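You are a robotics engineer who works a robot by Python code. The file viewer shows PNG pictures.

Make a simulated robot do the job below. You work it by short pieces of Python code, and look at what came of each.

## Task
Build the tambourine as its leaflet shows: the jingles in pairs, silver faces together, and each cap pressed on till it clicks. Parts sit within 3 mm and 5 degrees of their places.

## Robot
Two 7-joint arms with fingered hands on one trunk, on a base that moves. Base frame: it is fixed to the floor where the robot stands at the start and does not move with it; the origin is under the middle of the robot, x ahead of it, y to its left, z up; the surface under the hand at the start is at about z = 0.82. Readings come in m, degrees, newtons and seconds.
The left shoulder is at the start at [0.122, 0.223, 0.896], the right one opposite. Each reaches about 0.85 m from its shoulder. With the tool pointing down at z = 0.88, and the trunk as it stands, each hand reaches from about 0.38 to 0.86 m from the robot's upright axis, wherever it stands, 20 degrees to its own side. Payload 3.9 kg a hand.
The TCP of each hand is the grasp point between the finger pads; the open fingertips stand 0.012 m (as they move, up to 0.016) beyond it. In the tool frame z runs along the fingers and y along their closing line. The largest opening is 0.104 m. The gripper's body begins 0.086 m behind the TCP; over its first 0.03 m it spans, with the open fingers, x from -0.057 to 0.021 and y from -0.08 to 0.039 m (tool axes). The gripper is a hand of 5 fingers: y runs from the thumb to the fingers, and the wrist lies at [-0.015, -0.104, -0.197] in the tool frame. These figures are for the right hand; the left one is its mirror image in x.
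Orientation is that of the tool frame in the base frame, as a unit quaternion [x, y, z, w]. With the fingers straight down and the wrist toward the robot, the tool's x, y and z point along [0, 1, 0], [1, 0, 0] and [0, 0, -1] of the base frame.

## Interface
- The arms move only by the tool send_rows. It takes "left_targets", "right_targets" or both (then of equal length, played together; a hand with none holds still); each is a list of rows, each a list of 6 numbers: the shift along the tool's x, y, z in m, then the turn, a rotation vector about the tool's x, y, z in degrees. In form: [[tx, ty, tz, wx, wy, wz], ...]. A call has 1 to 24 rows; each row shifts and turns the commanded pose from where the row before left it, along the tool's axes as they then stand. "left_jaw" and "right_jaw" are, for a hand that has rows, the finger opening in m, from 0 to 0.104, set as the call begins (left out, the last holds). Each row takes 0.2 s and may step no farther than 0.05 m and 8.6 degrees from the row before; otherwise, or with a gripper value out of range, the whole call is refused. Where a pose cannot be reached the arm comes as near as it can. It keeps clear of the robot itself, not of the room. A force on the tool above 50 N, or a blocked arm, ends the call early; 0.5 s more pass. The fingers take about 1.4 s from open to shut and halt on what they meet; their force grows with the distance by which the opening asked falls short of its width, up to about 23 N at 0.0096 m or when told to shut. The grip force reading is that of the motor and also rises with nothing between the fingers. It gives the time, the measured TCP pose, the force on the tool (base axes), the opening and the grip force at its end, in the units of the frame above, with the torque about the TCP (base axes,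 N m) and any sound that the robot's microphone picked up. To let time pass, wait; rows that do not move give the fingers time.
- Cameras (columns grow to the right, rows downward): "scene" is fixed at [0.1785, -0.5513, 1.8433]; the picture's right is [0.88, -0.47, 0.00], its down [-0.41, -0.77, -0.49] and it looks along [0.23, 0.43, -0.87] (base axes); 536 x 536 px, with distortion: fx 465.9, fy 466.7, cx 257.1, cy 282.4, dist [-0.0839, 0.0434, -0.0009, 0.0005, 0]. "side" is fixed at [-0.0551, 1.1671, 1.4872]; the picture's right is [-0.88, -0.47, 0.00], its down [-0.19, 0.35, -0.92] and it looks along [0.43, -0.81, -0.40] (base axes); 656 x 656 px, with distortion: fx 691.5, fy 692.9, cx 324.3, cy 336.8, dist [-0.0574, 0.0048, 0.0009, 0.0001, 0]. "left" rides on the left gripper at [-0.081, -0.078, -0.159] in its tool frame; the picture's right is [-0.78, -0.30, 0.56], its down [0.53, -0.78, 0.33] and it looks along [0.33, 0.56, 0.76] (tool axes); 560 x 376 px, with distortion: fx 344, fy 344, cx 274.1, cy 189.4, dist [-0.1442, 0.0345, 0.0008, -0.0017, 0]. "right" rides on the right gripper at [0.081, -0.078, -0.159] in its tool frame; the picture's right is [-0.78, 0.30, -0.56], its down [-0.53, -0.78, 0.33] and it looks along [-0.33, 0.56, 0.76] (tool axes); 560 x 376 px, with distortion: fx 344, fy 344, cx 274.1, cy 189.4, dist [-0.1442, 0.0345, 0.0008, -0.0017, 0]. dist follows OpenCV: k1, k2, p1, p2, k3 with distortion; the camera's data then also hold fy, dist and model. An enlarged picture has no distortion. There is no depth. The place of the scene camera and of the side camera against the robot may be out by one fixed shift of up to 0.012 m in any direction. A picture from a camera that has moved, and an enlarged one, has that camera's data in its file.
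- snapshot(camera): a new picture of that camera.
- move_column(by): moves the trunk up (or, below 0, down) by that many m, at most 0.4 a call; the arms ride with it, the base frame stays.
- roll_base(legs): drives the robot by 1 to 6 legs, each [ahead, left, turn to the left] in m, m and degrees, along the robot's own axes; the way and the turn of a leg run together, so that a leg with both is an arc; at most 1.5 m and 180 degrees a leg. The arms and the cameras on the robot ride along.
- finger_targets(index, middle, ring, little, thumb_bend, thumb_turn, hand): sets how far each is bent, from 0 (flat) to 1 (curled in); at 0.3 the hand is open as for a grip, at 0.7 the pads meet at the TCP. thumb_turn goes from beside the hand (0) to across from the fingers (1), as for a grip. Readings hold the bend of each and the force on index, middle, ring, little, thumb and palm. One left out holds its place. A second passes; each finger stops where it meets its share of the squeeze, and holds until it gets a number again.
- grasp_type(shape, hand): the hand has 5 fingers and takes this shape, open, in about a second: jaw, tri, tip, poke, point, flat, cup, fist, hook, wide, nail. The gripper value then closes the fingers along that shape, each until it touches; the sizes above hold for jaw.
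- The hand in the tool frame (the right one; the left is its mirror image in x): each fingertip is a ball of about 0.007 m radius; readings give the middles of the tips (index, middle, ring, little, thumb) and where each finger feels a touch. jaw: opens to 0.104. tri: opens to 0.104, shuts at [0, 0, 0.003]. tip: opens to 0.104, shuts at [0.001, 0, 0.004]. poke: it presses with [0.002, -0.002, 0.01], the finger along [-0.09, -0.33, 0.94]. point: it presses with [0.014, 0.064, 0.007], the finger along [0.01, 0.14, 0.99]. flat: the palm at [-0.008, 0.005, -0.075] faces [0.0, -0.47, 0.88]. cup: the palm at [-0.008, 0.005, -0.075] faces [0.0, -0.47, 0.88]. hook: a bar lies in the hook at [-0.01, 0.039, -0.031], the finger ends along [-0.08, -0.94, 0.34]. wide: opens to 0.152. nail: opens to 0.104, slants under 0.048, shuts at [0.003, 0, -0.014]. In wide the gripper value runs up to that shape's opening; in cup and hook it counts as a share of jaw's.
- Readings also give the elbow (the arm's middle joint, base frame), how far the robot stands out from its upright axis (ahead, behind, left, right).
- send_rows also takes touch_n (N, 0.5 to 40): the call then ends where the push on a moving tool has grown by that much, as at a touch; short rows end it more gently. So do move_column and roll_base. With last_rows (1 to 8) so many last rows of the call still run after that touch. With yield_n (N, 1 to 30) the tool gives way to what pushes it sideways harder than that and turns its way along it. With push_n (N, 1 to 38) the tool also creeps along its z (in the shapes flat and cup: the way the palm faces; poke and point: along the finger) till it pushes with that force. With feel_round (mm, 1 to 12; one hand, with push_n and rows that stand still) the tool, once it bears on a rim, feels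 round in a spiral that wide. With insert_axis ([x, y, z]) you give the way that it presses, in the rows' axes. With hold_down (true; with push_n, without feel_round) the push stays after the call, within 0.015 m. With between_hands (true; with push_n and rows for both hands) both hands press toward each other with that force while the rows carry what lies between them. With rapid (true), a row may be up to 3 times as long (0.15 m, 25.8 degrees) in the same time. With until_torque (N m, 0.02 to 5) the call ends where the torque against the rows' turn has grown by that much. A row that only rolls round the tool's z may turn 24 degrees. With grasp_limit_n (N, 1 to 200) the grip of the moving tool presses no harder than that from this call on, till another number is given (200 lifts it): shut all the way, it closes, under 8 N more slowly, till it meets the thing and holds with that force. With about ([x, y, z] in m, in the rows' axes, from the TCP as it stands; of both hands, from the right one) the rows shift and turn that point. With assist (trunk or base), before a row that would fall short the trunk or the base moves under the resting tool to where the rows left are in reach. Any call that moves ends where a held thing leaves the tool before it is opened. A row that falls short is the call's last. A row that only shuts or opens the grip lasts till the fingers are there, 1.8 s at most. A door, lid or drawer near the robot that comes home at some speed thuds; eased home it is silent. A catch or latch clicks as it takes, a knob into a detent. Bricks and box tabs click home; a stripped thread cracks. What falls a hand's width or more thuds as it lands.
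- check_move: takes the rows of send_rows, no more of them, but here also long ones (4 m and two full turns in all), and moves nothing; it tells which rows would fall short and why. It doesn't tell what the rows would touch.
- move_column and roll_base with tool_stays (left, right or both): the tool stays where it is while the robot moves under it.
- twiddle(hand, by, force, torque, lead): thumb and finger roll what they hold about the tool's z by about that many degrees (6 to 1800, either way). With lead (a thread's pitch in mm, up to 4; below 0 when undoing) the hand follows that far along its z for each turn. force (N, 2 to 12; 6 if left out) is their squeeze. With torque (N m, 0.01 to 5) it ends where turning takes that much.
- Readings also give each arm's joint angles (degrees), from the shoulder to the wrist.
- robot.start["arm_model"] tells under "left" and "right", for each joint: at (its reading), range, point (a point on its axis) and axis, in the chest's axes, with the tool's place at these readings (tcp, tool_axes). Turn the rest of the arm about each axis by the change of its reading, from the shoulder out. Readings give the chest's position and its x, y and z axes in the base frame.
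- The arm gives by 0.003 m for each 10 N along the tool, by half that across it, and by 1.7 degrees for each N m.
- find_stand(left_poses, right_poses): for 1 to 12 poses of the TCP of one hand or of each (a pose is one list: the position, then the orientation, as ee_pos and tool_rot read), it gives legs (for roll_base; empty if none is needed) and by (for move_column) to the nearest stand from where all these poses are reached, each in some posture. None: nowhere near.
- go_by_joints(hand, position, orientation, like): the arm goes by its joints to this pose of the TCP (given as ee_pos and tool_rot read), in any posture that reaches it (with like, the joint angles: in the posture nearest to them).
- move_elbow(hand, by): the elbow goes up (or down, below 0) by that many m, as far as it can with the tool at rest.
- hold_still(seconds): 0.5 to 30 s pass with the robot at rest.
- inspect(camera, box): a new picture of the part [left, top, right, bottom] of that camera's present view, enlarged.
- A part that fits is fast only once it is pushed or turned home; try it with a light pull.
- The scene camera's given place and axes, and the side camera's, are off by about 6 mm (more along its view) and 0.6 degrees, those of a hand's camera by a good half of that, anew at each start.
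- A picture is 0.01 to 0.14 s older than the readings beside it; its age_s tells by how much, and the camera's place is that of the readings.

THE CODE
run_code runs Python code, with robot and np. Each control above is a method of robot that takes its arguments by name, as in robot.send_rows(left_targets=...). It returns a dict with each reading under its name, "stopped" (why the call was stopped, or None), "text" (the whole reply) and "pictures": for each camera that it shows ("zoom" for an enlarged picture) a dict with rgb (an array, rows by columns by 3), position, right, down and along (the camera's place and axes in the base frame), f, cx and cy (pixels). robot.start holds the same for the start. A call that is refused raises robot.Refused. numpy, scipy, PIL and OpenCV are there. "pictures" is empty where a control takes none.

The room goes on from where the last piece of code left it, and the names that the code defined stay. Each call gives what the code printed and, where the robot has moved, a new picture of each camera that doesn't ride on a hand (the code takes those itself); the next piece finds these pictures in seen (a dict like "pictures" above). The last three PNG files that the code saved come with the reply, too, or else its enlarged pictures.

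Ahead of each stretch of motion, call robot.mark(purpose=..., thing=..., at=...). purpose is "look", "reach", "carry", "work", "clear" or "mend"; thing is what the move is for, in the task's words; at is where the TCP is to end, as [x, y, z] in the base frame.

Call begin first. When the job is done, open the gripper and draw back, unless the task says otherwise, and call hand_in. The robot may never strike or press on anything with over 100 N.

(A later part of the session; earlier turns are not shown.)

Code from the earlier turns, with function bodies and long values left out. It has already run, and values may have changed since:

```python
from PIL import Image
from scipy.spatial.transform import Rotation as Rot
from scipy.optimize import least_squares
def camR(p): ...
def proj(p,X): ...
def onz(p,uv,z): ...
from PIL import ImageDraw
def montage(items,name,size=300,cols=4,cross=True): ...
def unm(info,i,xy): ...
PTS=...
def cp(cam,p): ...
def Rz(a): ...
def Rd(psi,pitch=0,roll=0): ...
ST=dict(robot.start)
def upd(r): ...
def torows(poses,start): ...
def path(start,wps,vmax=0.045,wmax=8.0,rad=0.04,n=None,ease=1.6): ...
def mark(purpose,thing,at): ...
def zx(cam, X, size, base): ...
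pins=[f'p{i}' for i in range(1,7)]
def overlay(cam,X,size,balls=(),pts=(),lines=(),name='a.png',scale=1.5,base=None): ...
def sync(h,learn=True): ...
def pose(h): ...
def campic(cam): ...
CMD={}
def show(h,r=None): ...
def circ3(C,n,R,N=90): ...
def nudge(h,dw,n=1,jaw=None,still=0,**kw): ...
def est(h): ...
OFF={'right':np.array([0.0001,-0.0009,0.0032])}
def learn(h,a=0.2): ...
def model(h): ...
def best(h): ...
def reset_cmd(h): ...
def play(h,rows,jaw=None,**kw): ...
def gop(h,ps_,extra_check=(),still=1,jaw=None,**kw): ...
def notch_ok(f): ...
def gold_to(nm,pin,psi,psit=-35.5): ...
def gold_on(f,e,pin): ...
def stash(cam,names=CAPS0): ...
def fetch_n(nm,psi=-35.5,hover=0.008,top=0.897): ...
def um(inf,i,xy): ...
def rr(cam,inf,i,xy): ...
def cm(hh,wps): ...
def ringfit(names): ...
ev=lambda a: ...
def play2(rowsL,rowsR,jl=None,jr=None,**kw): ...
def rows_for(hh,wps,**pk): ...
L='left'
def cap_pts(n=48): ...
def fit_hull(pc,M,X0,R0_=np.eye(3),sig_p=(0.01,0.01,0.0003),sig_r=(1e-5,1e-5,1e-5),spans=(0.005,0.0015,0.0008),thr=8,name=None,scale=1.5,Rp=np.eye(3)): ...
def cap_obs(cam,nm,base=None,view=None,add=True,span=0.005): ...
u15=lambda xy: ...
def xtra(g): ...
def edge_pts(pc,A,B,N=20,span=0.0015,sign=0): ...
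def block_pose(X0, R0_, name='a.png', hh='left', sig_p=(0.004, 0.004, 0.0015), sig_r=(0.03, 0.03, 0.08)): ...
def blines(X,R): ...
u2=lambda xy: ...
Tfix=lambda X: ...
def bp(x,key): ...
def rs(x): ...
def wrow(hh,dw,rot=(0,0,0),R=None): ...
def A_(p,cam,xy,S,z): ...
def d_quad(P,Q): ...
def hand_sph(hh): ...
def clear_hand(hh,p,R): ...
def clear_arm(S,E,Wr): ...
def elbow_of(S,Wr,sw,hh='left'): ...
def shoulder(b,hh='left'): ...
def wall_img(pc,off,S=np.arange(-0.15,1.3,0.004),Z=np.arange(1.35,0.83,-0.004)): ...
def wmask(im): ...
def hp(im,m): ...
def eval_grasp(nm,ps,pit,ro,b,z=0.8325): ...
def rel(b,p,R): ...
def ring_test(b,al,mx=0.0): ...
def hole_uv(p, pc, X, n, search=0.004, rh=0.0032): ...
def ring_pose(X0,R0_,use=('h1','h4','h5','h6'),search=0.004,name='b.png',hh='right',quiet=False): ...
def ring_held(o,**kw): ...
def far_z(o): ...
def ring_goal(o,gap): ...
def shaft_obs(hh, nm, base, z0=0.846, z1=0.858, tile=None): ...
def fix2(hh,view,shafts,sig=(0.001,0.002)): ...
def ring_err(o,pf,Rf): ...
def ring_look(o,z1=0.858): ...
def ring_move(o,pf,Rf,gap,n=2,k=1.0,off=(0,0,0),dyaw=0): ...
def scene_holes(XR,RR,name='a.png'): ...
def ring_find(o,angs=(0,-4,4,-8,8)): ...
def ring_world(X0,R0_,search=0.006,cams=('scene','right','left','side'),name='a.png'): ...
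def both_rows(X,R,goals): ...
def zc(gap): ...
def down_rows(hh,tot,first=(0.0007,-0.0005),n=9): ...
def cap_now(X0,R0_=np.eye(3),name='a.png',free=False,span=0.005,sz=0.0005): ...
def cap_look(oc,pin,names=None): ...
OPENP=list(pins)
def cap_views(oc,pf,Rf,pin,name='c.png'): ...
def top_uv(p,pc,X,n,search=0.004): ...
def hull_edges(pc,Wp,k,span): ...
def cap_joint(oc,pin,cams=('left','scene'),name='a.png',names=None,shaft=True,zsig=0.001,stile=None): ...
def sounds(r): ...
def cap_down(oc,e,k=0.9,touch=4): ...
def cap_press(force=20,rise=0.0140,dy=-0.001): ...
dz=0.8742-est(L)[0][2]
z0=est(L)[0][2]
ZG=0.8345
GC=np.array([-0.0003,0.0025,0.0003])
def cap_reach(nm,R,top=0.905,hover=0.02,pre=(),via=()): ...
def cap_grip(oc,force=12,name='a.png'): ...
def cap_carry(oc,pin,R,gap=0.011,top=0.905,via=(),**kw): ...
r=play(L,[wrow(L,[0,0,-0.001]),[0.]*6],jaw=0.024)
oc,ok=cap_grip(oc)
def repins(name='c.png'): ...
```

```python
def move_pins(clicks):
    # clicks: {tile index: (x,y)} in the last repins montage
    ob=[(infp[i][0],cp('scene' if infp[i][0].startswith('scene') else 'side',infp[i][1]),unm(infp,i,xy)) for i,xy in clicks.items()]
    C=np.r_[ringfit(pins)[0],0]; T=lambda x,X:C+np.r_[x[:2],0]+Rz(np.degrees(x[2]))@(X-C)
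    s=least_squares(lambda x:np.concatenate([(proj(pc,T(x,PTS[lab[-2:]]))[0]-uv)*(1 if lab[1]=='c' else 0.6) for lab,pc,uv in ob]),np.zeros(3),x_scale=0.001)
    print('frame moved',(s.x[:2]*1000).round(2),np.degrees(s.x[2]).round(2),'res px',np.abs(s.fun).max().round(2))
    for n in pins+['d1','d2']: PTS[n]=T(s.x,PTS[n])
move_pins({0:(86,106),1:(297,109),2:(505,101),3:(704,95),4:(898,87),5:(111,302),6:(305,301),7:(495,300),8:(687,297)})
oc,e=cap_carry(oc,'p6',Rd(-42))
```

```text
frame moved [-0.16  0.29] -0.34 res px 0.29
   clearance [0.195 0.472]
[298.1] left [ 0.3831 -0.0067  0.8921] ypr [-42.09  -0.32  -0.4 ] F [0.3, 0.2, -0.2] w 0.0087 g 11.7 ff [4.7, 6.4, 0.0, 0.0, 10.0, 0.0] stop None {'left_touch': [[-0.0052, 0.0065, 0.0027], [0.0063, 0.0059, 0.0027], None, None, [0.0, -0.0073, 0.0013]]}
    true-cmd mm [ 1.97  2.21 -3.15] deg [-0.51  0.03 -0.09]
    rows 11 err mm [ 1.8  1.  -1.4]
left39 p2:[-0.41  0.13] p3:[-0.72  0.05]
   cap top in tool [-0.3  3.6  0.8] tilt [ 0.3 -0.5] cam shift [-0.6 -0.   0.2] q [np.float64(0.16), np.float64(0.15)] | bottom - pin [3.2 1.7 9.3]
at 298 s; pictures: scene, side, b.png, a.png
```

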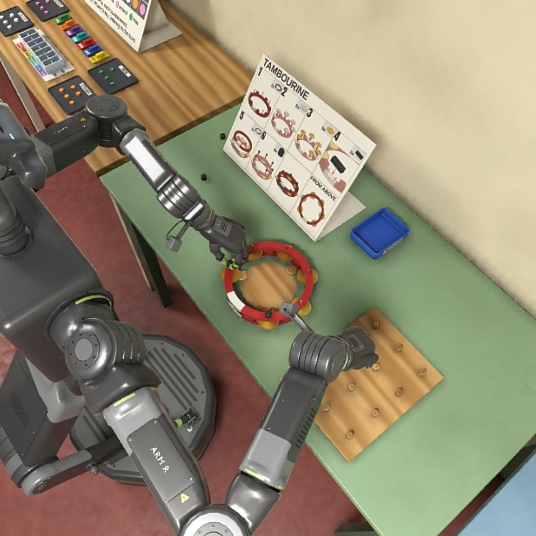

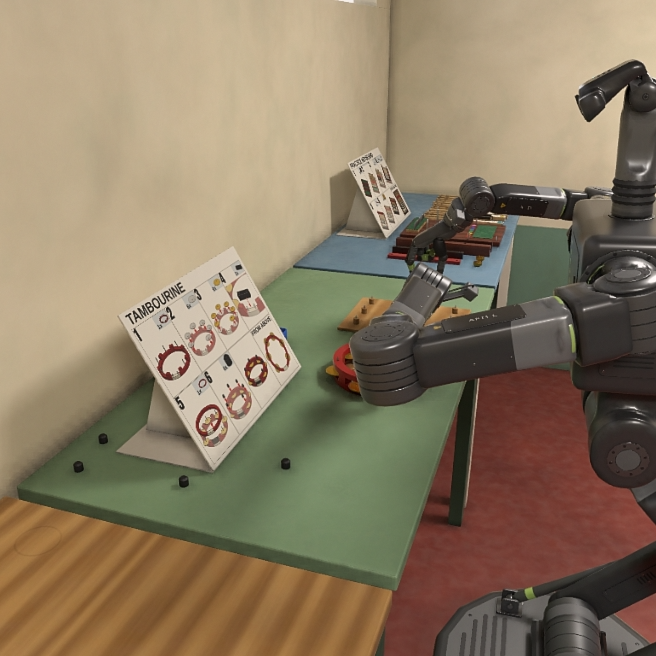

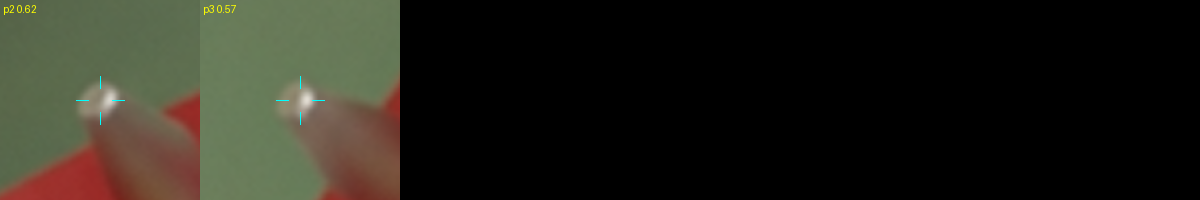

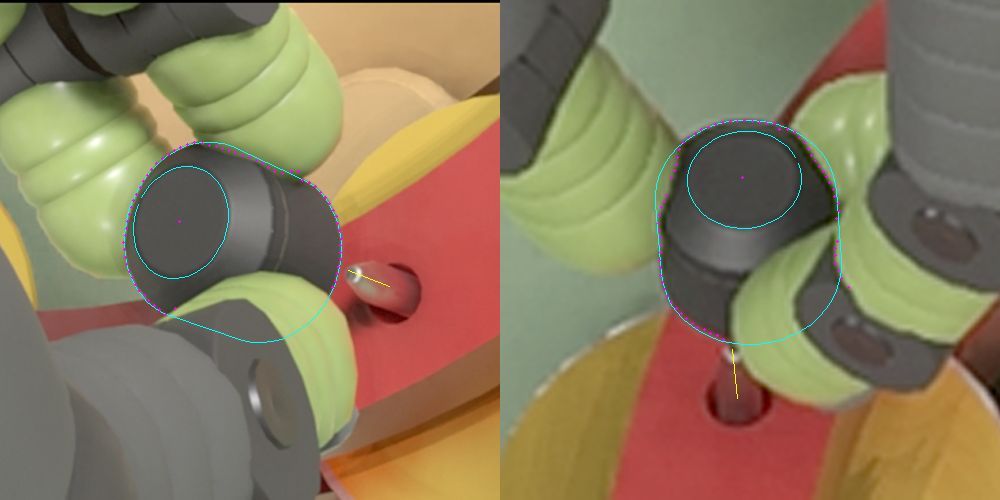

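```python
def cap_push(force=20,n=6):
    z0=est(L)[0][2]; r=play(L,[[0.]*6]*n,push_n=force); show(L,r); print('   down',round((z0-est(L)[0][2])*1000,1),sounds(r),ST['left_ft_torque'],ST['left_mean force'])
    CMD[L]=(CMD[L][0]-[0,0,0.0003*max(ST['left_ft_force'][2],0)],CMD[L][1]); return bool(sounds(r))
r,dep=cap_down(oc,e,k=0.85)
oc2,e2=cap_joint(oc,'p6',shaft=False,zsig=0.002)
if e2[2]<-0.006:
    snapped=cap_push(20); oc2,e2=cap_joint(oc,'p6',shaft=False,zsig=0.003)
```

```text
[300.0] left [ 0.3787 -0.0094  0.874 ] ypr [-42.15  -0.73  -0.18] F [0.4, 0.8, 0.9] w 0.0088 g 11.7 ff [4.2, 6.1, 0.0, 0.1, 10.0, 0.0] stop None {'left_touch': [[-0.0046, 0.0059, 0.0018], [0.0067, 0.0049, 0.0024], None, None, [0.0008, -0.0072, 0.0011]]}
    true-cmd mm [ 0.41  0.79 -1.82] deg [-0.22 -0.19 -0.15]
   past the tip mm 9.7 []
left40 p2:[-1.35 -0.57] p3:[-1.06 -0.64]
   cap top in tool [1.  4.4 0.4] tilt [ 1.9 -0.1] cam shift [ 0.5  0.3 -0.4] q [np.float64(0.16), np.float64(0.15)] | bottom - pin [ 1.  -0.5 -9. ]
[301.4] left [ 0.3813 -0.0124  0.8713] ypr [-42.27  -1.61  -0.14] F [0.8, 1.7, 19.1] w 0.0102 g 12.3 ff [15.0, 9.4, 0.0, 0.1, 12.9, 0.1] stop None {'left_touch': [[-0.006, 0.0056, 0.007], [0.0073, 0.0037, 0.002], None, None, [0.0001, -0.0094, 0.0022]]}
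    true-cmd mm [-0.1   0.81  0.77] deg [-0.01 -0.04  0.04]
   down 2.9 [] [-0.08, 0.01, -0.03] [-0.56, 1.89, 14.15]
left41 p2:[ 1.38 -2.09] p3:[ 1.42 -1.74]
   cap top in tool [ 0.3  1.5 -3.1] tilt [-2.5 -1.3] cam shift [-0.3  0.9 -1.3] q [np.float64(0.16), np.float64(0.15)] | bottom - pin [ 1.2 -1.  -8.9]
at 301 s; pictures: scene, side, b.png, a.png
```

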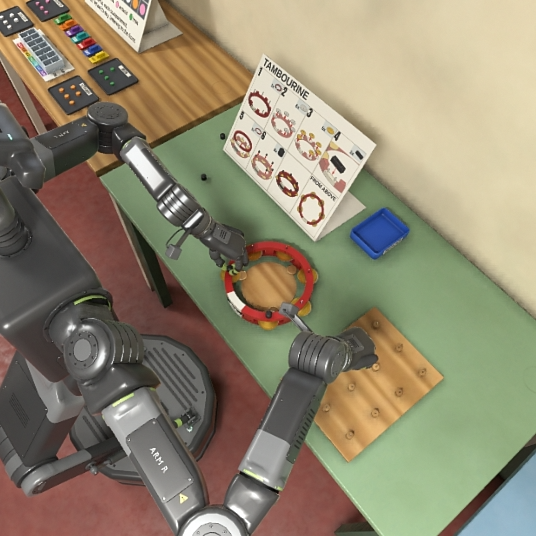

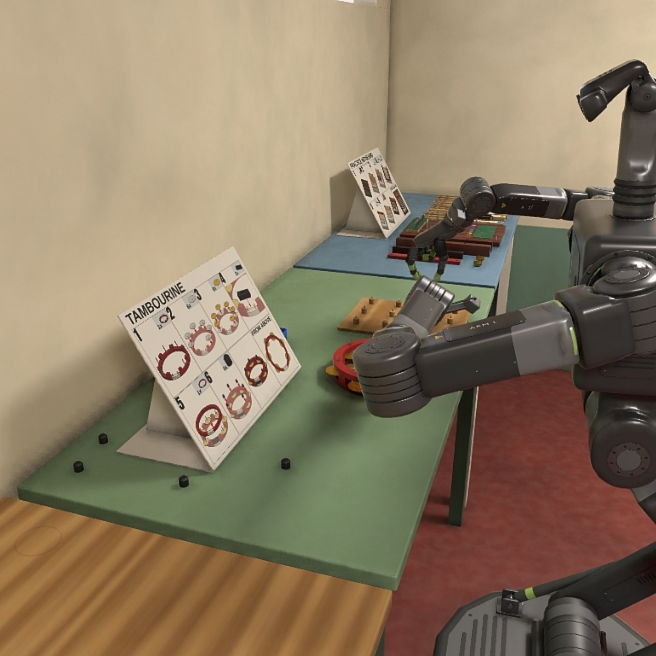

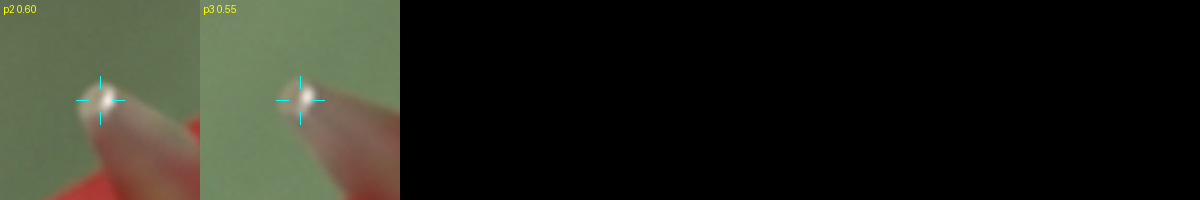

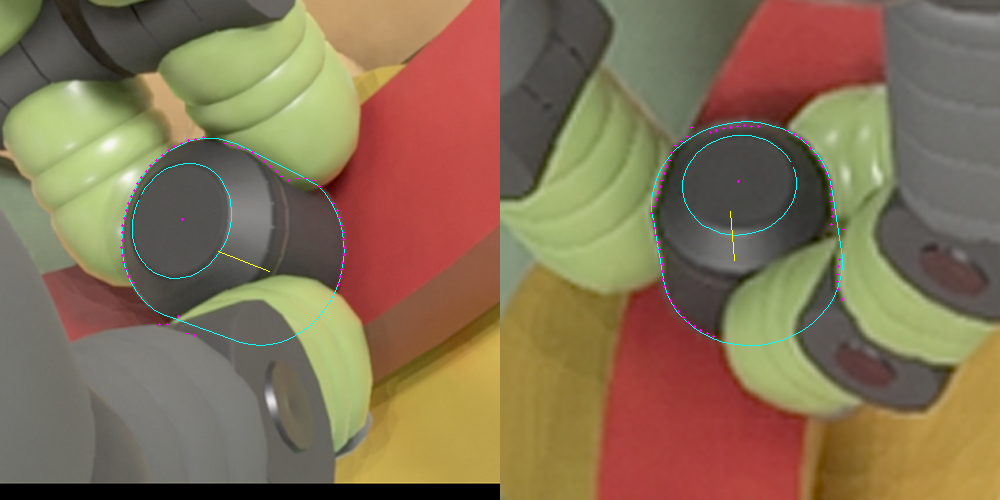

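```python
def cap_top_press(pin,force=20,zt=0.8852,shift=(0,0),n=7):
    rise=zt-(CMD[L][0][2]+OFF[L][2]); sh=np.r_[shift,0]; first=min(max(ST['left_ft_force'][2],0)*0.0003,0.008)
    mark('work','cap',np.r_[model(L)[:2],0.881])
    r=play(L,[wrow(L,[0,0,first]),wrow(L,[0,0,0.003]),wrow(L,sh+[0,0,rise-first-0.003])],jaw=0.017); reset_cmd(L); show(L,r)
    X=np.r_[PTS[pin][:2],0.874]; p=zx(L,X,0.02,campic(L)); pc=cp(L,p); uv,q=top_uv(p,pc,X,[0,0,1],0.005); tp,tR=pose(L); Xc=onz(pc,uv,0.874); print('   cap - pin',((Xc-X)*1000).round(1),'in tool',((Xc-tp)@tR*1000).round(1),round(q,2))
    r=play(L,[[0.]*6],jaw=0.0,grasp_limit_n=15); show(L,r)
    return cap_push(force,n)
snapped=cap_top_press('p6'); print(snapped)
overlay(L,PTS['p6'],0.02,name='a.png')
```

```text
[302.5] left [ 0.3803 -0.0104  0.8804] ypr [-41.92  -0.92  -0.31] F [0.5, 0.0, -0.3] w 0.0154 g 0.1 ff [0.1, 0.0, 0.0, 0.0, 0.1, 0.1] stop None {}
    true-cmd mm [-0.34  0.71  0.56] deg [-0.06 -0.07 -0.09]
   cap - pin [ 1.4 -0.5  0. ] in tool [1.2 2.6 6.5] 0.16
[303.6] left [ 0.3803 -0.0101  0.881 ] ypr [-41.91  -0.94  -0.28] F [0.5, 1.6, 2.9] w 0.01 g 9.5 ff [3.1, 3.8, 0.0, 0.0, 7.1, 0.1] stop None {'left_touch': [[-0.0062, 0.0056, 0.006], [0.0055, 0.0067, 0.0084], None, None, [-0.0002, -0.007, 0.006]]}
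    true-cmd mm [-0.32  0.95  1.14] deg [-0.05 -0.12 -0.08]
[305.2] left [ 0.3802 -0.0107  0.8812] ypr [-41.84  -1.35  -0.09] F [-1.5, 3.9, 19.5] w 0.0104 g 5.0 ff [3.4, 2.9, 0.1, 0.0, 14.4, 0.1] stop None {'left_touch': [[-0.0061, 0.0046, 0.0056], [0.0051, 0.0047, 0.0098], None, None, [-0.0001, -0.0052, 0.0034]], 'heard': 'snap'}
    true-cmd mm [-0.44  0.03  1.07] deg [ 0.   -0.01  0.  ]
   down 0.5 ['heard: snap'] [0.05, 0.05, 0.02] [-1.06, 4.25, 16.26]
True
at 305 s; pictures: scene, side, a.png
```

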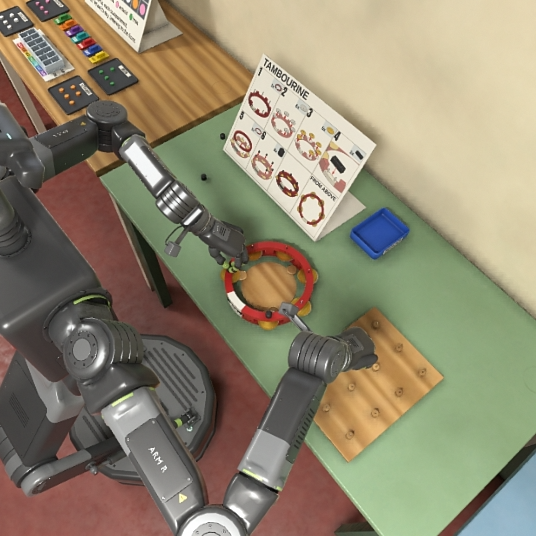

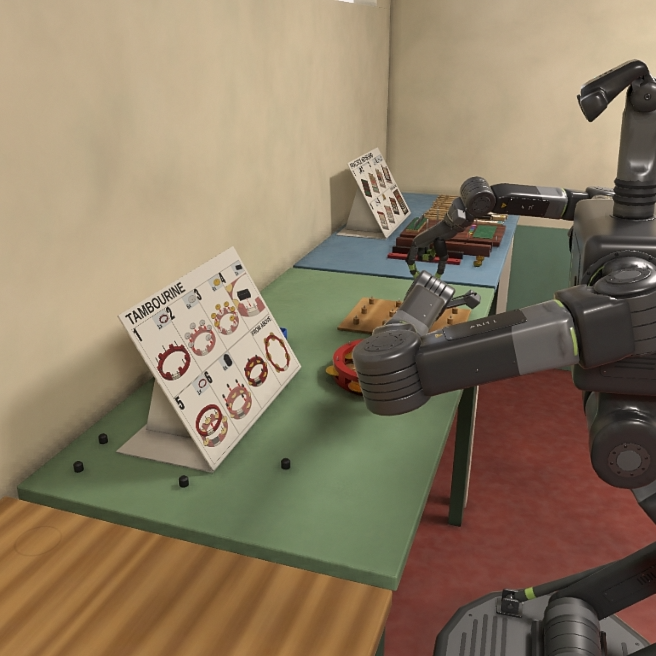

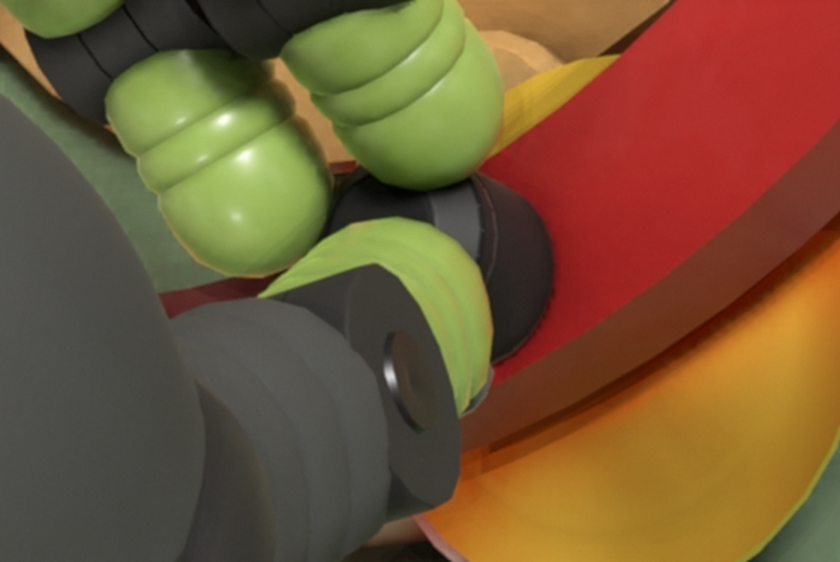

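```python
OPENP.remove('p6'); GC=np.array([-0.0003,0.0025,0.0003])
CMD[L]=(CMD[L][0]-[0,0,0.002],CMD[L][1])
oc=cap_reach('c3',Rd(-40)); learn(L,0.7)
oc,ok=cap_grip(oc,force=10); print(ok)
repins()
```

```text
clearance [0.067 0.341]
[308.0] left [0.4623 0.3217 0.8523] ypr [-40.29   0.72  -0.19] F [0.2, -0.1, -0.7] w 0.0259 g 0.0 ff [0.0, 0.0, 0.1, 0.0, 0.0, 0.1] stop None {}
    true-cmd mm [ 1.74  0.25 -2.24] deg [ 0.32  0.67 -0.29]
    rows 13 err mm [ 1.3 -0.7 -2.9]
   cap [0.462  0.3199 0.8325] top in tool [-1.5  1.2 19.8] tilt [-0. -0.] k 113 rms 0.08
[310.4] left [0.4591 0.3214 0.837 ] ypr [-40.18   0.82  -0.19] F [1.0, 0.3, 0.5] w 0.0089 g 7.8 ff [3.5, 3.7, 0.0, 0.1, 6.5, 0.1] stop None {'left_touch': [[-0.0049, 0.0078, 0.0046], [0.005, 0.0076, 0.0044], None, None, [0.0, -0.0074, 0.0033]]}
    true-cmd mm [ 0.09 -0.05 -0.1 ] deg [ 0.39  0.75 -0.18]
   est z 0.8363 [[-0.0089, 0.0104, 0.0046], [0.0084, 0.0118, 0.0045], [0.025, -0.0073, -0.0598], [0.0362, -0.0081, -0.0656], [-0.0002, -0.0117, 0.0029]]
   cap top in tool [0.6 4.1 2.6] 0.15
True
at 310 s; pictures: scene, side, a.png, c.png
```

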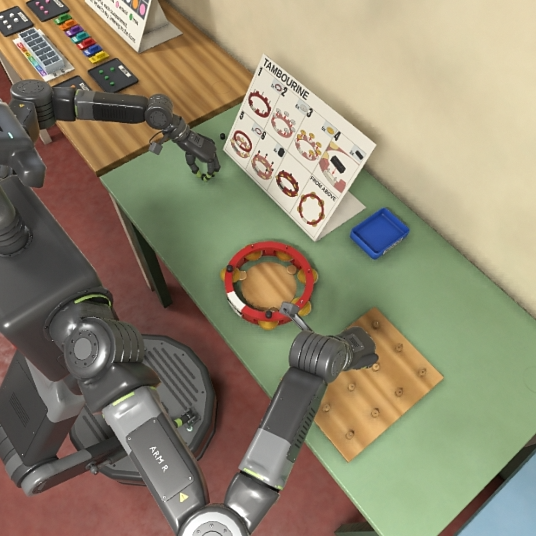

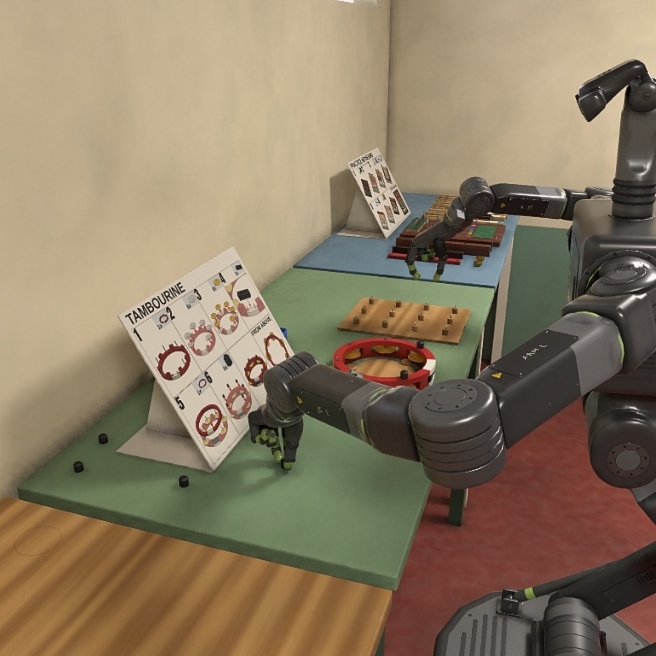

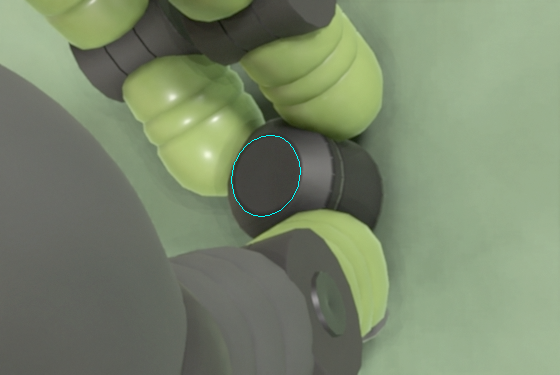

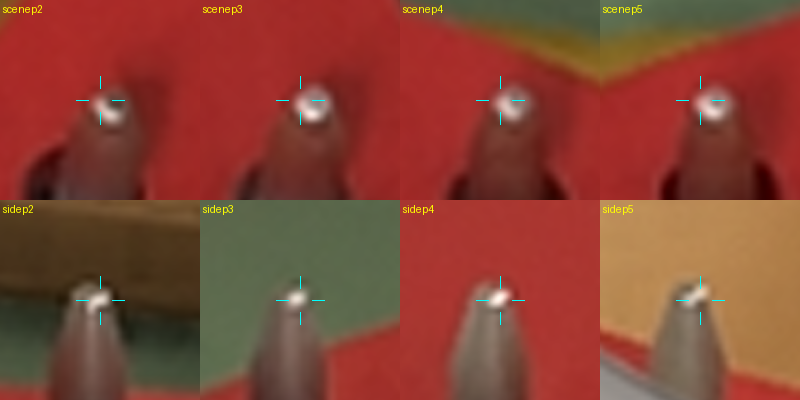

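```python
move_pins({0:(111,105),1:(314,104),2:(514,104),3:(715,104),4:(91,296),5:(292,295),6:(492,296),7:(692,295)})
def cap_close(force=10,name='a.png'):
    r=play(L,[[0.]*6],jaw=0.0,grasp_limit_n=force); show(L,r); print('   est z',est(L)[0][2].round(4),ST['left_fingertips'])
    tp,tR=pose(L); X0=np.r_[(tp+tR@GC)[:2],0.8337]; p=zx(L,X0,0.02,campic(L)); pc=cp(L,p); uv,q=top_uv(p,pc,X0,[0,0,1],0.005)
    zt=0.8337+(tp[2]-est(L)[0][2]); X=onz(pc,uv,zt); o=dict(X=X,R=np.eye(3),Xt=(X-tp)@tR,Rt=tR.T); o['Bt']=o['Xt']-0.015*o['Rt'][:,2]
    print('   cap top in tool',(o['Xt']*1000).round(1),round(q,2))
    im=Image.fromarray((255*(p['rgb']/255.)**0.7).astype(np.uint8)); d=ImageDraw.Draw(im); d.line([tuple(v) for v in proj(pc,circ3(X,[0,0,1],0.005))],fill=(0,255,255)); im.save(name)
    t=ST['left_touch']; ok=ST['left_grasp_force']>0.85*force and all(t[i] is not None for i in(0,1,4)) and q>0.08 and o['Xt'][2]<0.0016
    return o,ok
def cap_grip(oc,force=10,name='a.png'):
    tp,tR=pose(L); d=oc['X']-(tp+tR@GC); dw=d*[0.75,0.75,1]; dw[2]=ZG-best(L)[2]
    a=np.r_[dw[:2],dw[2]*0.4]; b=dw-a
    r=play(L,[wrow(L,a),wrow(L,b*0.65),wrow(L,b*0.35)]); learn(L)
    if max(ST['left_finger forces'])>0.5: print('   touching',ST['left_touch']); nudge(L,[0,0,0.0015])
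    elif est(L)[0][2]>ZG+0.0011: nudge(L,[0,0,ZG-est(L)[0][2]])
    return cap_close(force,name)
ZG=0.8340
mark('mend','cap',np.r_[PTS['c3'][:2],ZG])
r=play(L,[[0.]*6,wrow(L,[0.0005,-0.0004,-0.0024],[*(-0.8*CMD[L][1][:,0])])],jaw=0.018)
oc,ok=cap_close(); print(ok)
if ok: oc,e=cap_carry(oc,'p5',Rd(-42))
```

```text
frame moved [ 0.53 -0.44] -0.03 res px 0.32
[313.4] left [0.4587 0.3214 0.8347] ypr [-40.13  -0.25  -0.46] F [-1.0, 0.6, 1.2] w 0.0073 g 10.0 ff [1.6, 2.1, 0.0, 0.0, 5.5, 0.0] stop None {'left_touch': [[-0.0051, 0.0042, 0.0031], [0.0048, 0.0062, 0.0027], None, None, [0.0, -0.0126, 0.0065]]}
    true-cmd mm [-0.84  0.35 -0.06] deg [ 0.    0.72 -0.13]
   est z 0.8335 [[-0.0084, 0.0079, 0.0044], [0.0088, 0.0108, 0.0038], [0.025, -0.0067, -0.0555], [0.0358, -0.0079, -0.0617], [0.0005, -0.0142, 0.0033]]
   cap top in tool [ 0.8  1.5 -0.2] 0.16
True
   clearance [0.072 0.341]
[317.0] left [0.4595 0.022  0.8938] ypr [-42.22   0.65  -0.35] F [-0.6, -0.6, -0.2] w 0.0052 g 10.6 ff [4.0, 6.7, 0.0, 0.0, 10.0, 0.0] stop None {'left_touch': [[-0.0053, 0.0045, 0.0036], [0.0059, 0.0066, 0.0031], None, None, [0.0007, -0.0069, 0.0024]]}
    true-cmd mm [-0.78 -0.11 -1.21] deg [ 0.18  0.72 -0.22]
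    rows 13 err mm [-1.4  0.5 -0.7]
left42 p2:[ 0.6  -3.33] p3:[ 1.43 -2.85]
   cap top in tool [ 1.1  3.9 -0.1] tilt [ 0.9 -5.2] cam shift [ 0.3  1.2 -2.4] q [np.float64(0.16), np.float64(0.15)] | bottom - pin [0.4 1.4 9.3]
at 317 s; pictures: scene, side, b.png, a.png
```

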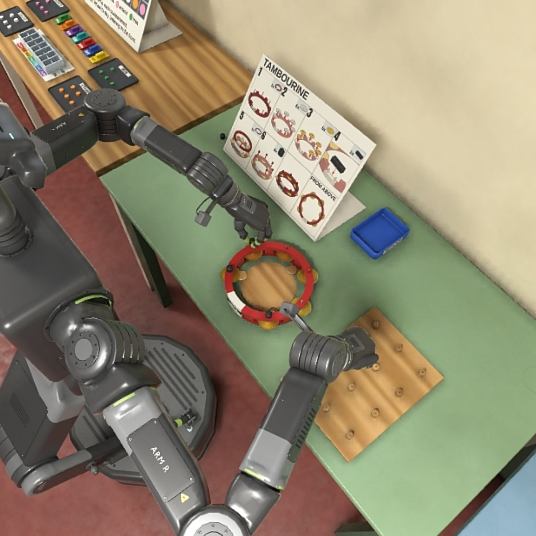

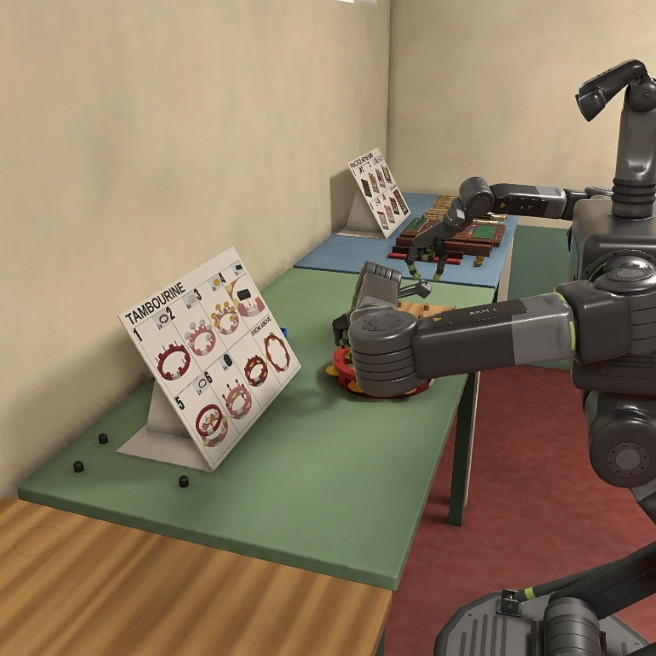

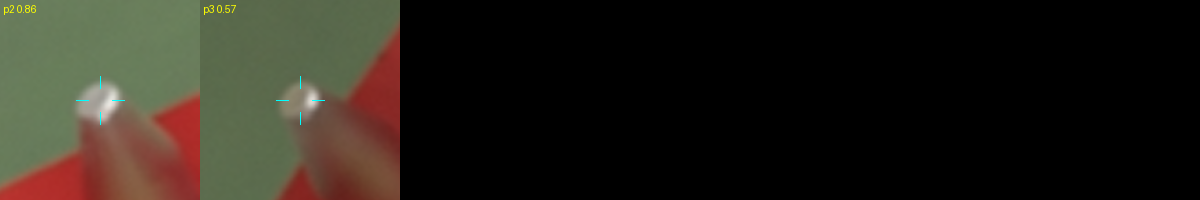

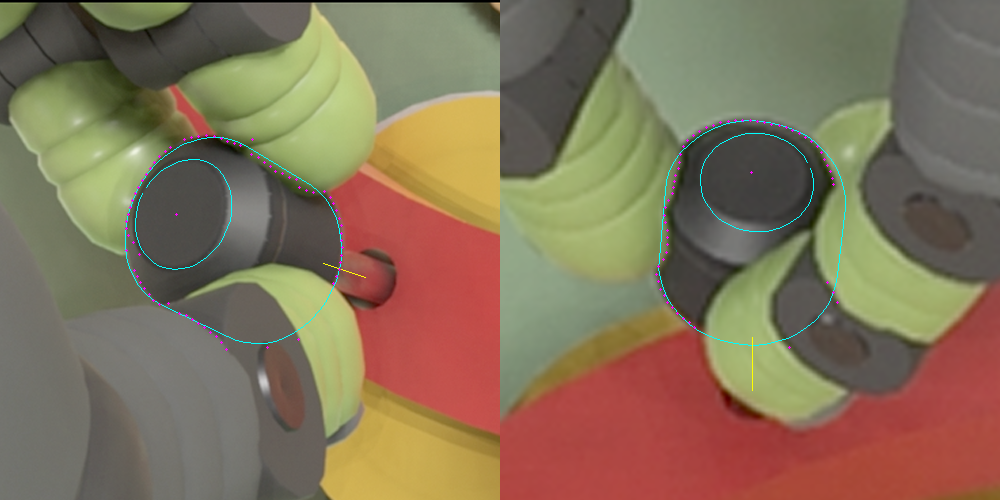

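```python
def cap_down(oc,e,k=0.9,touch=3,kt=0.5):
    p0,R0_=CMD[L]; n=oc['R'][:,2]; Q=Rot.from_rotvec(kt*np.cross(n,[0,0,1.])).as_matrix(); R1=Q@R0_
    p1=p0+(R0_-R1)@oc['Bt']+np.array([-k*e[0],-k*e[1],-max(e[2]-0.005,0.001)]); rest=min(e[2]-0.001,0.005)+0.008
    ps_=[(p1,R1)]+[(p1-[0,0,rest*i/4],R1) for i in range(1,5)]
    z0=est(L)[0][2]; mark('carry','cap',p1+OFF[L]-[0,0,0.0135])
    r=play(L,torows(ps_,CMD[L]),touch_n=touch); show(L,r); dep=z0-est(L)[0][2]-e[2]; print('   past the tip mm',round(dep*1000,1),sounds(r)); return r,dep
def cap_finish(oc,e,pin):
    r,dep=cap_down(oc,e)
    if dep<0.005: print('NOT ON THE PIN'); cap_joint(oc,pin,shaft=False,zsig=0.002); return False
    OFF[L]=est(L)[0]-CMD[L][0]
    return cap_top_press(pin,zt=est(L)[0][2]+0.0088+max(dep-0.0085,-0.002),n=6)
snapped=cap_finish(oc,np.array([0.0005,0.0012,0.0103]),'p5'); print(snapped)
overlay(L,PTS['p5'],0.02,name='a.png')
```

```text
[318.4] left [0.4581 0.0211 0.8733] ypr [-42.19  -1.37  -2.01] F [0.0, -0.1, 0.9] w 0.0052 g 9.9 ff [4.3, 6.6, 0.1, 0.0, 10.0, 0.0] stop None {'left_touch': [[-0.0053, 0.0043, 0.0027], [0.0059, 0.0069, 0.0027], None, None, [0.0006, -0.0074, 0.0018]]}
    true-cmd mm [-1.64 -0.61 -3.33] deg [ 0.22  0.77 -0.2 ]
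   past the tip mm 9.0 []
[320.2] left [0.4585 0.0223 0.8831] ypr [-42.09  -1.43  -1.95] F [0.1, -0.1, -0.2] w 0.016 g 0.0 ff [0.0, 0.0, 0.0, 0.0, 0.0, 0.0] stop None {}
    true-cmd mm [-0.14  0.7   0.9 ] deg [-0.05  0.07  0.  ]
   cap - pin [-0.4 -0.9  0. ] in tool [1.5 3.9 9.2] 0.16
[321.1] left [0.4586 0.0222 0.8835] ypr [-42.11  -1.48  -1.96] F [0.7, -1.0, 1.4] w 0.0033 g 4.9 ff [1.1, 1.3, 0.0, 0.0, 1.0, 0.0] stop None {'left_touch': [[-0.0049, 0.0036, 0.0086], [0.005, 0.0068, 0.0104], None, None, [0.0011, -0.0066, 0.0088]]}
    true-cmd mm [-0.06  0.58  1.26] deg [-0.09  0.04 -0.01]
[322.5] left [0.4604 0.0208 0.882 ] ypr [-42.15  -2.16  -1.62] F [-0.9, 4.5, 20.0] w 0.0039 g 4.4 ff [0.9, 9.1, 0.0, 0.1, 16.6, 0.0] stop None {'left_touch': [[-0.0032, 0.0015, 0.0071], [0.0063, 0.0068, 0.0101], None, None, [0.0004, -0.0061, 0.0051]], 'heard': 'snap'}
    true-cmd mm [0.21 0.27 0.59] deg [-0.03 -0.06 -0.03]
   down 1.2 ['heard: snap'] [0.05, -0.01, -0.02] [-0.14, 2.27, 14.8]
True
at 323 s; pictures: scene, side, a.png
```

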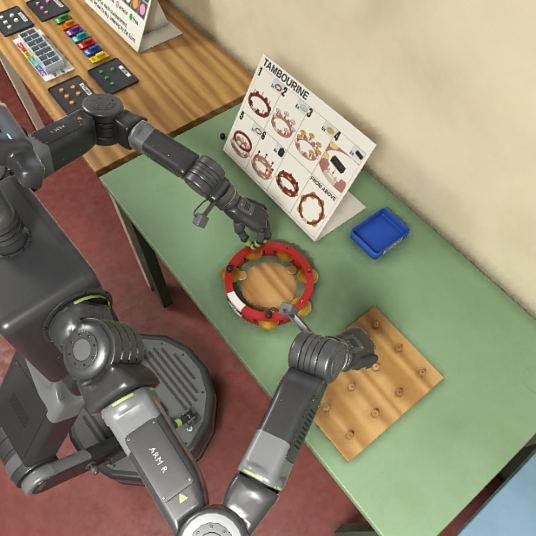

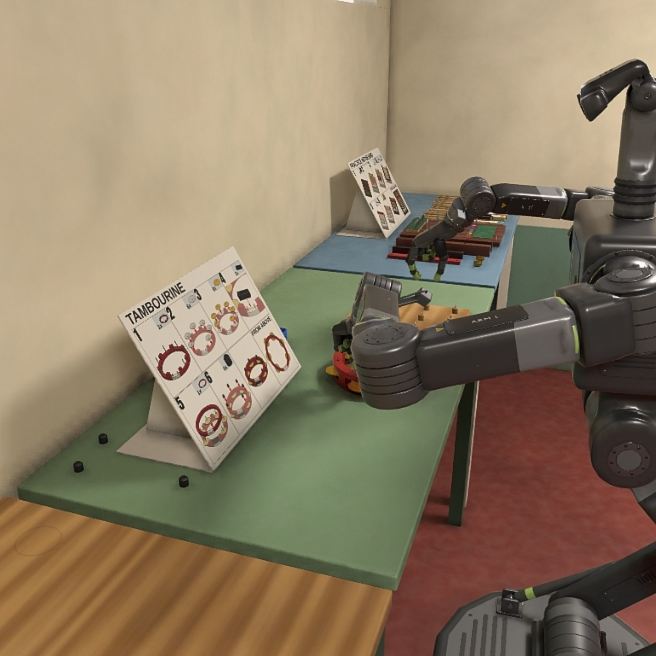

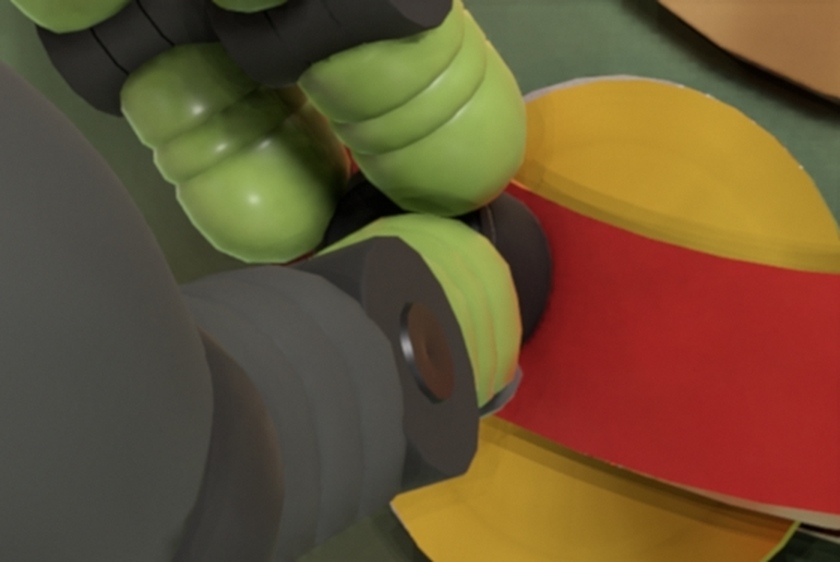

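```python
OPENP.remove('p5')
CMD[L]=(CMD[L][0]-[0,0,0.001],CMD[L][1])
R4=Rd(15)
def cap_reach(nm,R,top=0.905,hover=0.02,via=(),minc=0.015,vmax=0.042,rad=0.03,top2=None):
    g=np.r_[PTS[nm][:2],ZG]; g[:2]-=(R@GC)[:2]*0.3; p=model(L); R1=CMD[L][1]
    ps_=path((p,R1),[(np.r_[p[:2],top],R1)]+list(via)+[(np.r_[g[:2],top2 or top-0.012],R),(g+[0,0,hover],R)],vmax=vmax,wmax=8,rad=rad,ease=2.2)
    c=np.min([clear_hand(L,q,Q)[:2] for q,Q in ps_+[(g,R)]],0); print('   clearance',c.round(3),len(ps_))
    if c.min()<minc: raise RuntimeError('too close')
    mark('reach','cap',g)
    gop(L,ps_,extra_check=[(g,R)],jaw=0.028); learn(L,0.6)
    return cap_now(PTS[nm])
oc=cap_reach('c4',R4,via=[(np.array([0.49,0.44,0.905]),Rd(10))],top2=0.885,rad=[0.03,0.07,0.025])
o5=cap_obs('left','c5',view='left_c4',span=0.006,add=False); o6=cap_obs('left','c6',view='left_c4',span=0.006,add=False)
b=robot.snapshot(camera='left')['pictures']['left']; Image.fromarray(b['rgb']).resize((1120,752),Image.LANCZOS).save('b.png')
oc,ok=cap_grip(oc); print(ok)
repins()
```

```text
clearance [0.026 0.22 ] 16
[326.1] left [0.5779 0.4451 0.8498] ypr [15.2   0.85  0.43] F [0.1, 0.1, 0.9] w 0.0287 g 0.1 ff [0.1, 0.1, 0.1, 0.1, 0.0, 0.0] stop None {}
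    true-cmd mm [-2.44  1.19 -4.22] deg [0.19 0.93 0.2 ]
    rows 17 err mm [-2.   1.  -4.9]
   cap [0.5811 0.4436 0.832 ] top in tool [-2.4  3.  17.8] tilt [-0. -0.] k 120 rms 0.07
   left c5 [ 0.34 -0.69 -1.72] k 73 rms 0.05 bias 0.01
[328.4] left [0.5789 0.4443 0.8361] ypr [15.17  0.7   0.54] F [0.6, 0.2, 0.3] w 0.0106 g 7.3 ff [1.0, 0.9, 0.0, 0.1, 1.7, 0.1] stop None {'left_touch': [[-0.0055, 0.0048, 0.0034], [0.0048, 0.0045, 0.0038], None, None, [0.0002, -0.009, 0.0033]]}
    true-cmd mm [-2.    1.76 -2.15] deg [0.34 0.82 0.17]
   est z 0.8354 [[-0.0086, 0.009, 0.0043], [0.0078, 0.0102, 0.0038], [0.0255, -0.0072, -0.0561], [0.0363, -0.0079, -0.0621], [0.0001, -0.0174, 0.0036]]
   cap top in tool [-0.8  0.5  1.7] 0.16
False
at 328 s; pictures: scene, side, b.png, a.png, c.png
```

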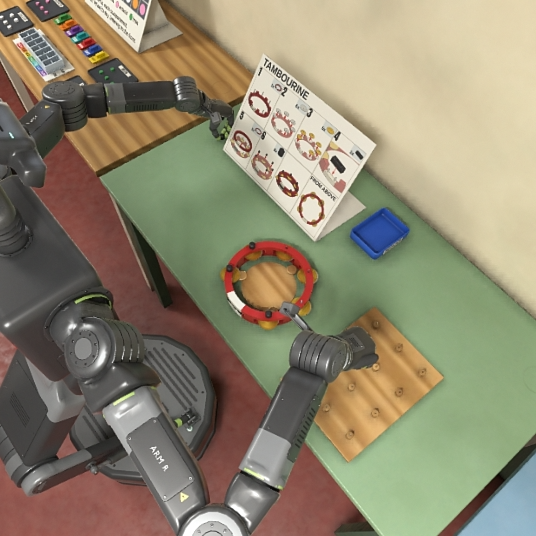

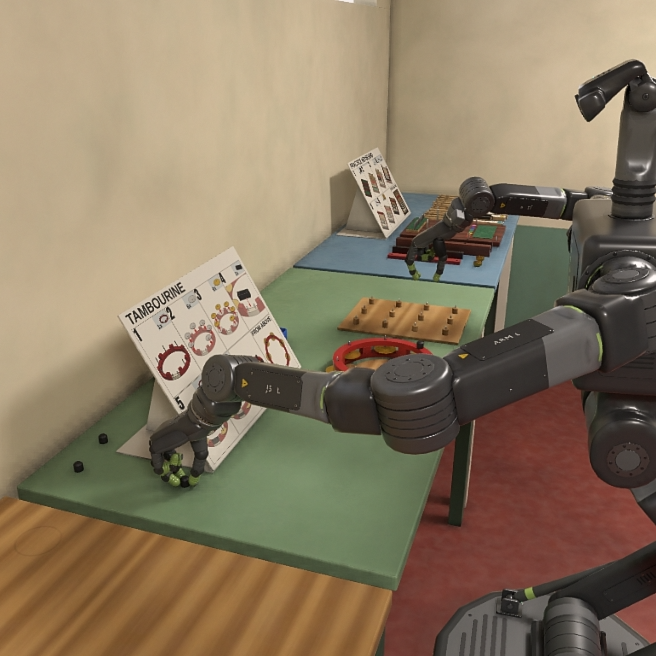

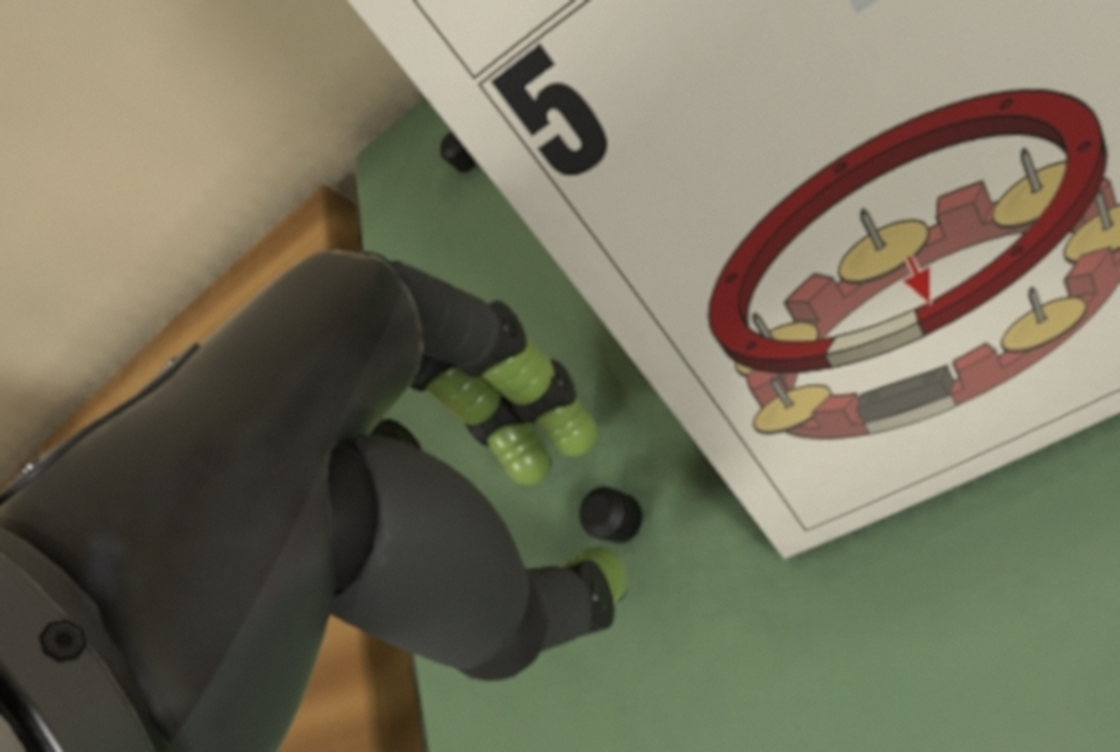

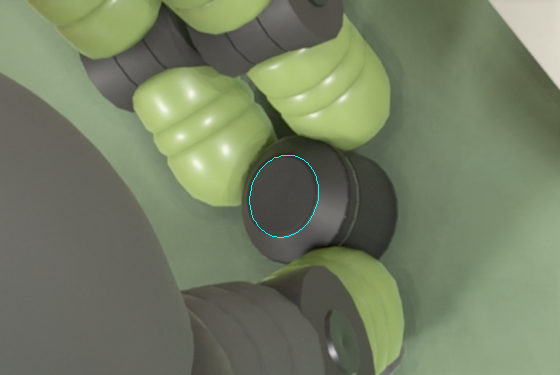

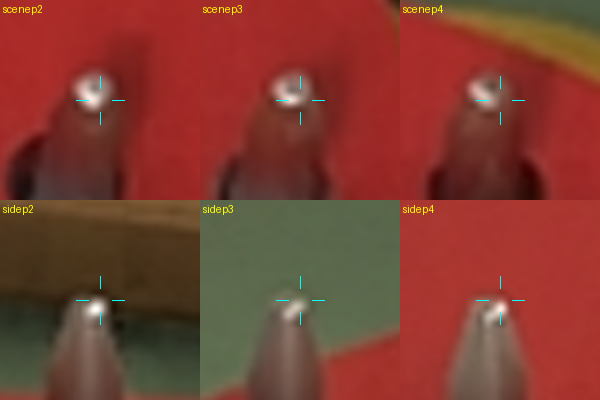

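```python
move_pins({0:(94,91),1:(292,91),2:(488,92),3:(91,305),4:(290,305),5:(490,307)})
r=upd(robot.hold_still(seconds=0.6)); sync(L); show(L,r); print(ST['left_fingertips'],est(L)[0])
tp,tR=pose(L); X0=np.r_[(tp+tR@GC)[:2],0.8337]; o=cap_now(X0,free=True,span=0.003,sz=0.001)
overlay('side',X0,0.01,name='b.png',scale=1.3)
```

```text
frame moved [-0.06  0.6 ] 0.08 res px 0.5
[329.0] left [0.5789 0.4443 0.8358] ypr [15.17  0.72  0.54] F [-0.2, 0.4, 0.4] w 0.0088 g 6.8 ff [2.8, 3.2, 0.0, 0.0, 5.7, 0.0] stop None {'left_touch': [[-0.0061, 0.0056, 0.0033], [0.0062, 0.0042, 0.0022], None, None, [0.0008, -0.0081, 0.003]]}
    true-cmd mm [-2.03  1.75 -2.47] deg [0.33 0.83 0.17]
[[-0.0086, 0.0103, 0.0037], [0.0093, 0.0099, 0.0039], [0.0244, -0.0067, -0.061], [0.0361, -0.0084, -0.0669], [-0.0003, -0.0141, 0.0029]] [0.5795 0.4436 0.8352]
   cap [0.5815 0.4451 0.834 ] top in tool [0.  2.8 1.8] tilt [0.2 1.9] k 74 rms 0.14
at 329 s; pictures: scene, side, a.png, b.png
```

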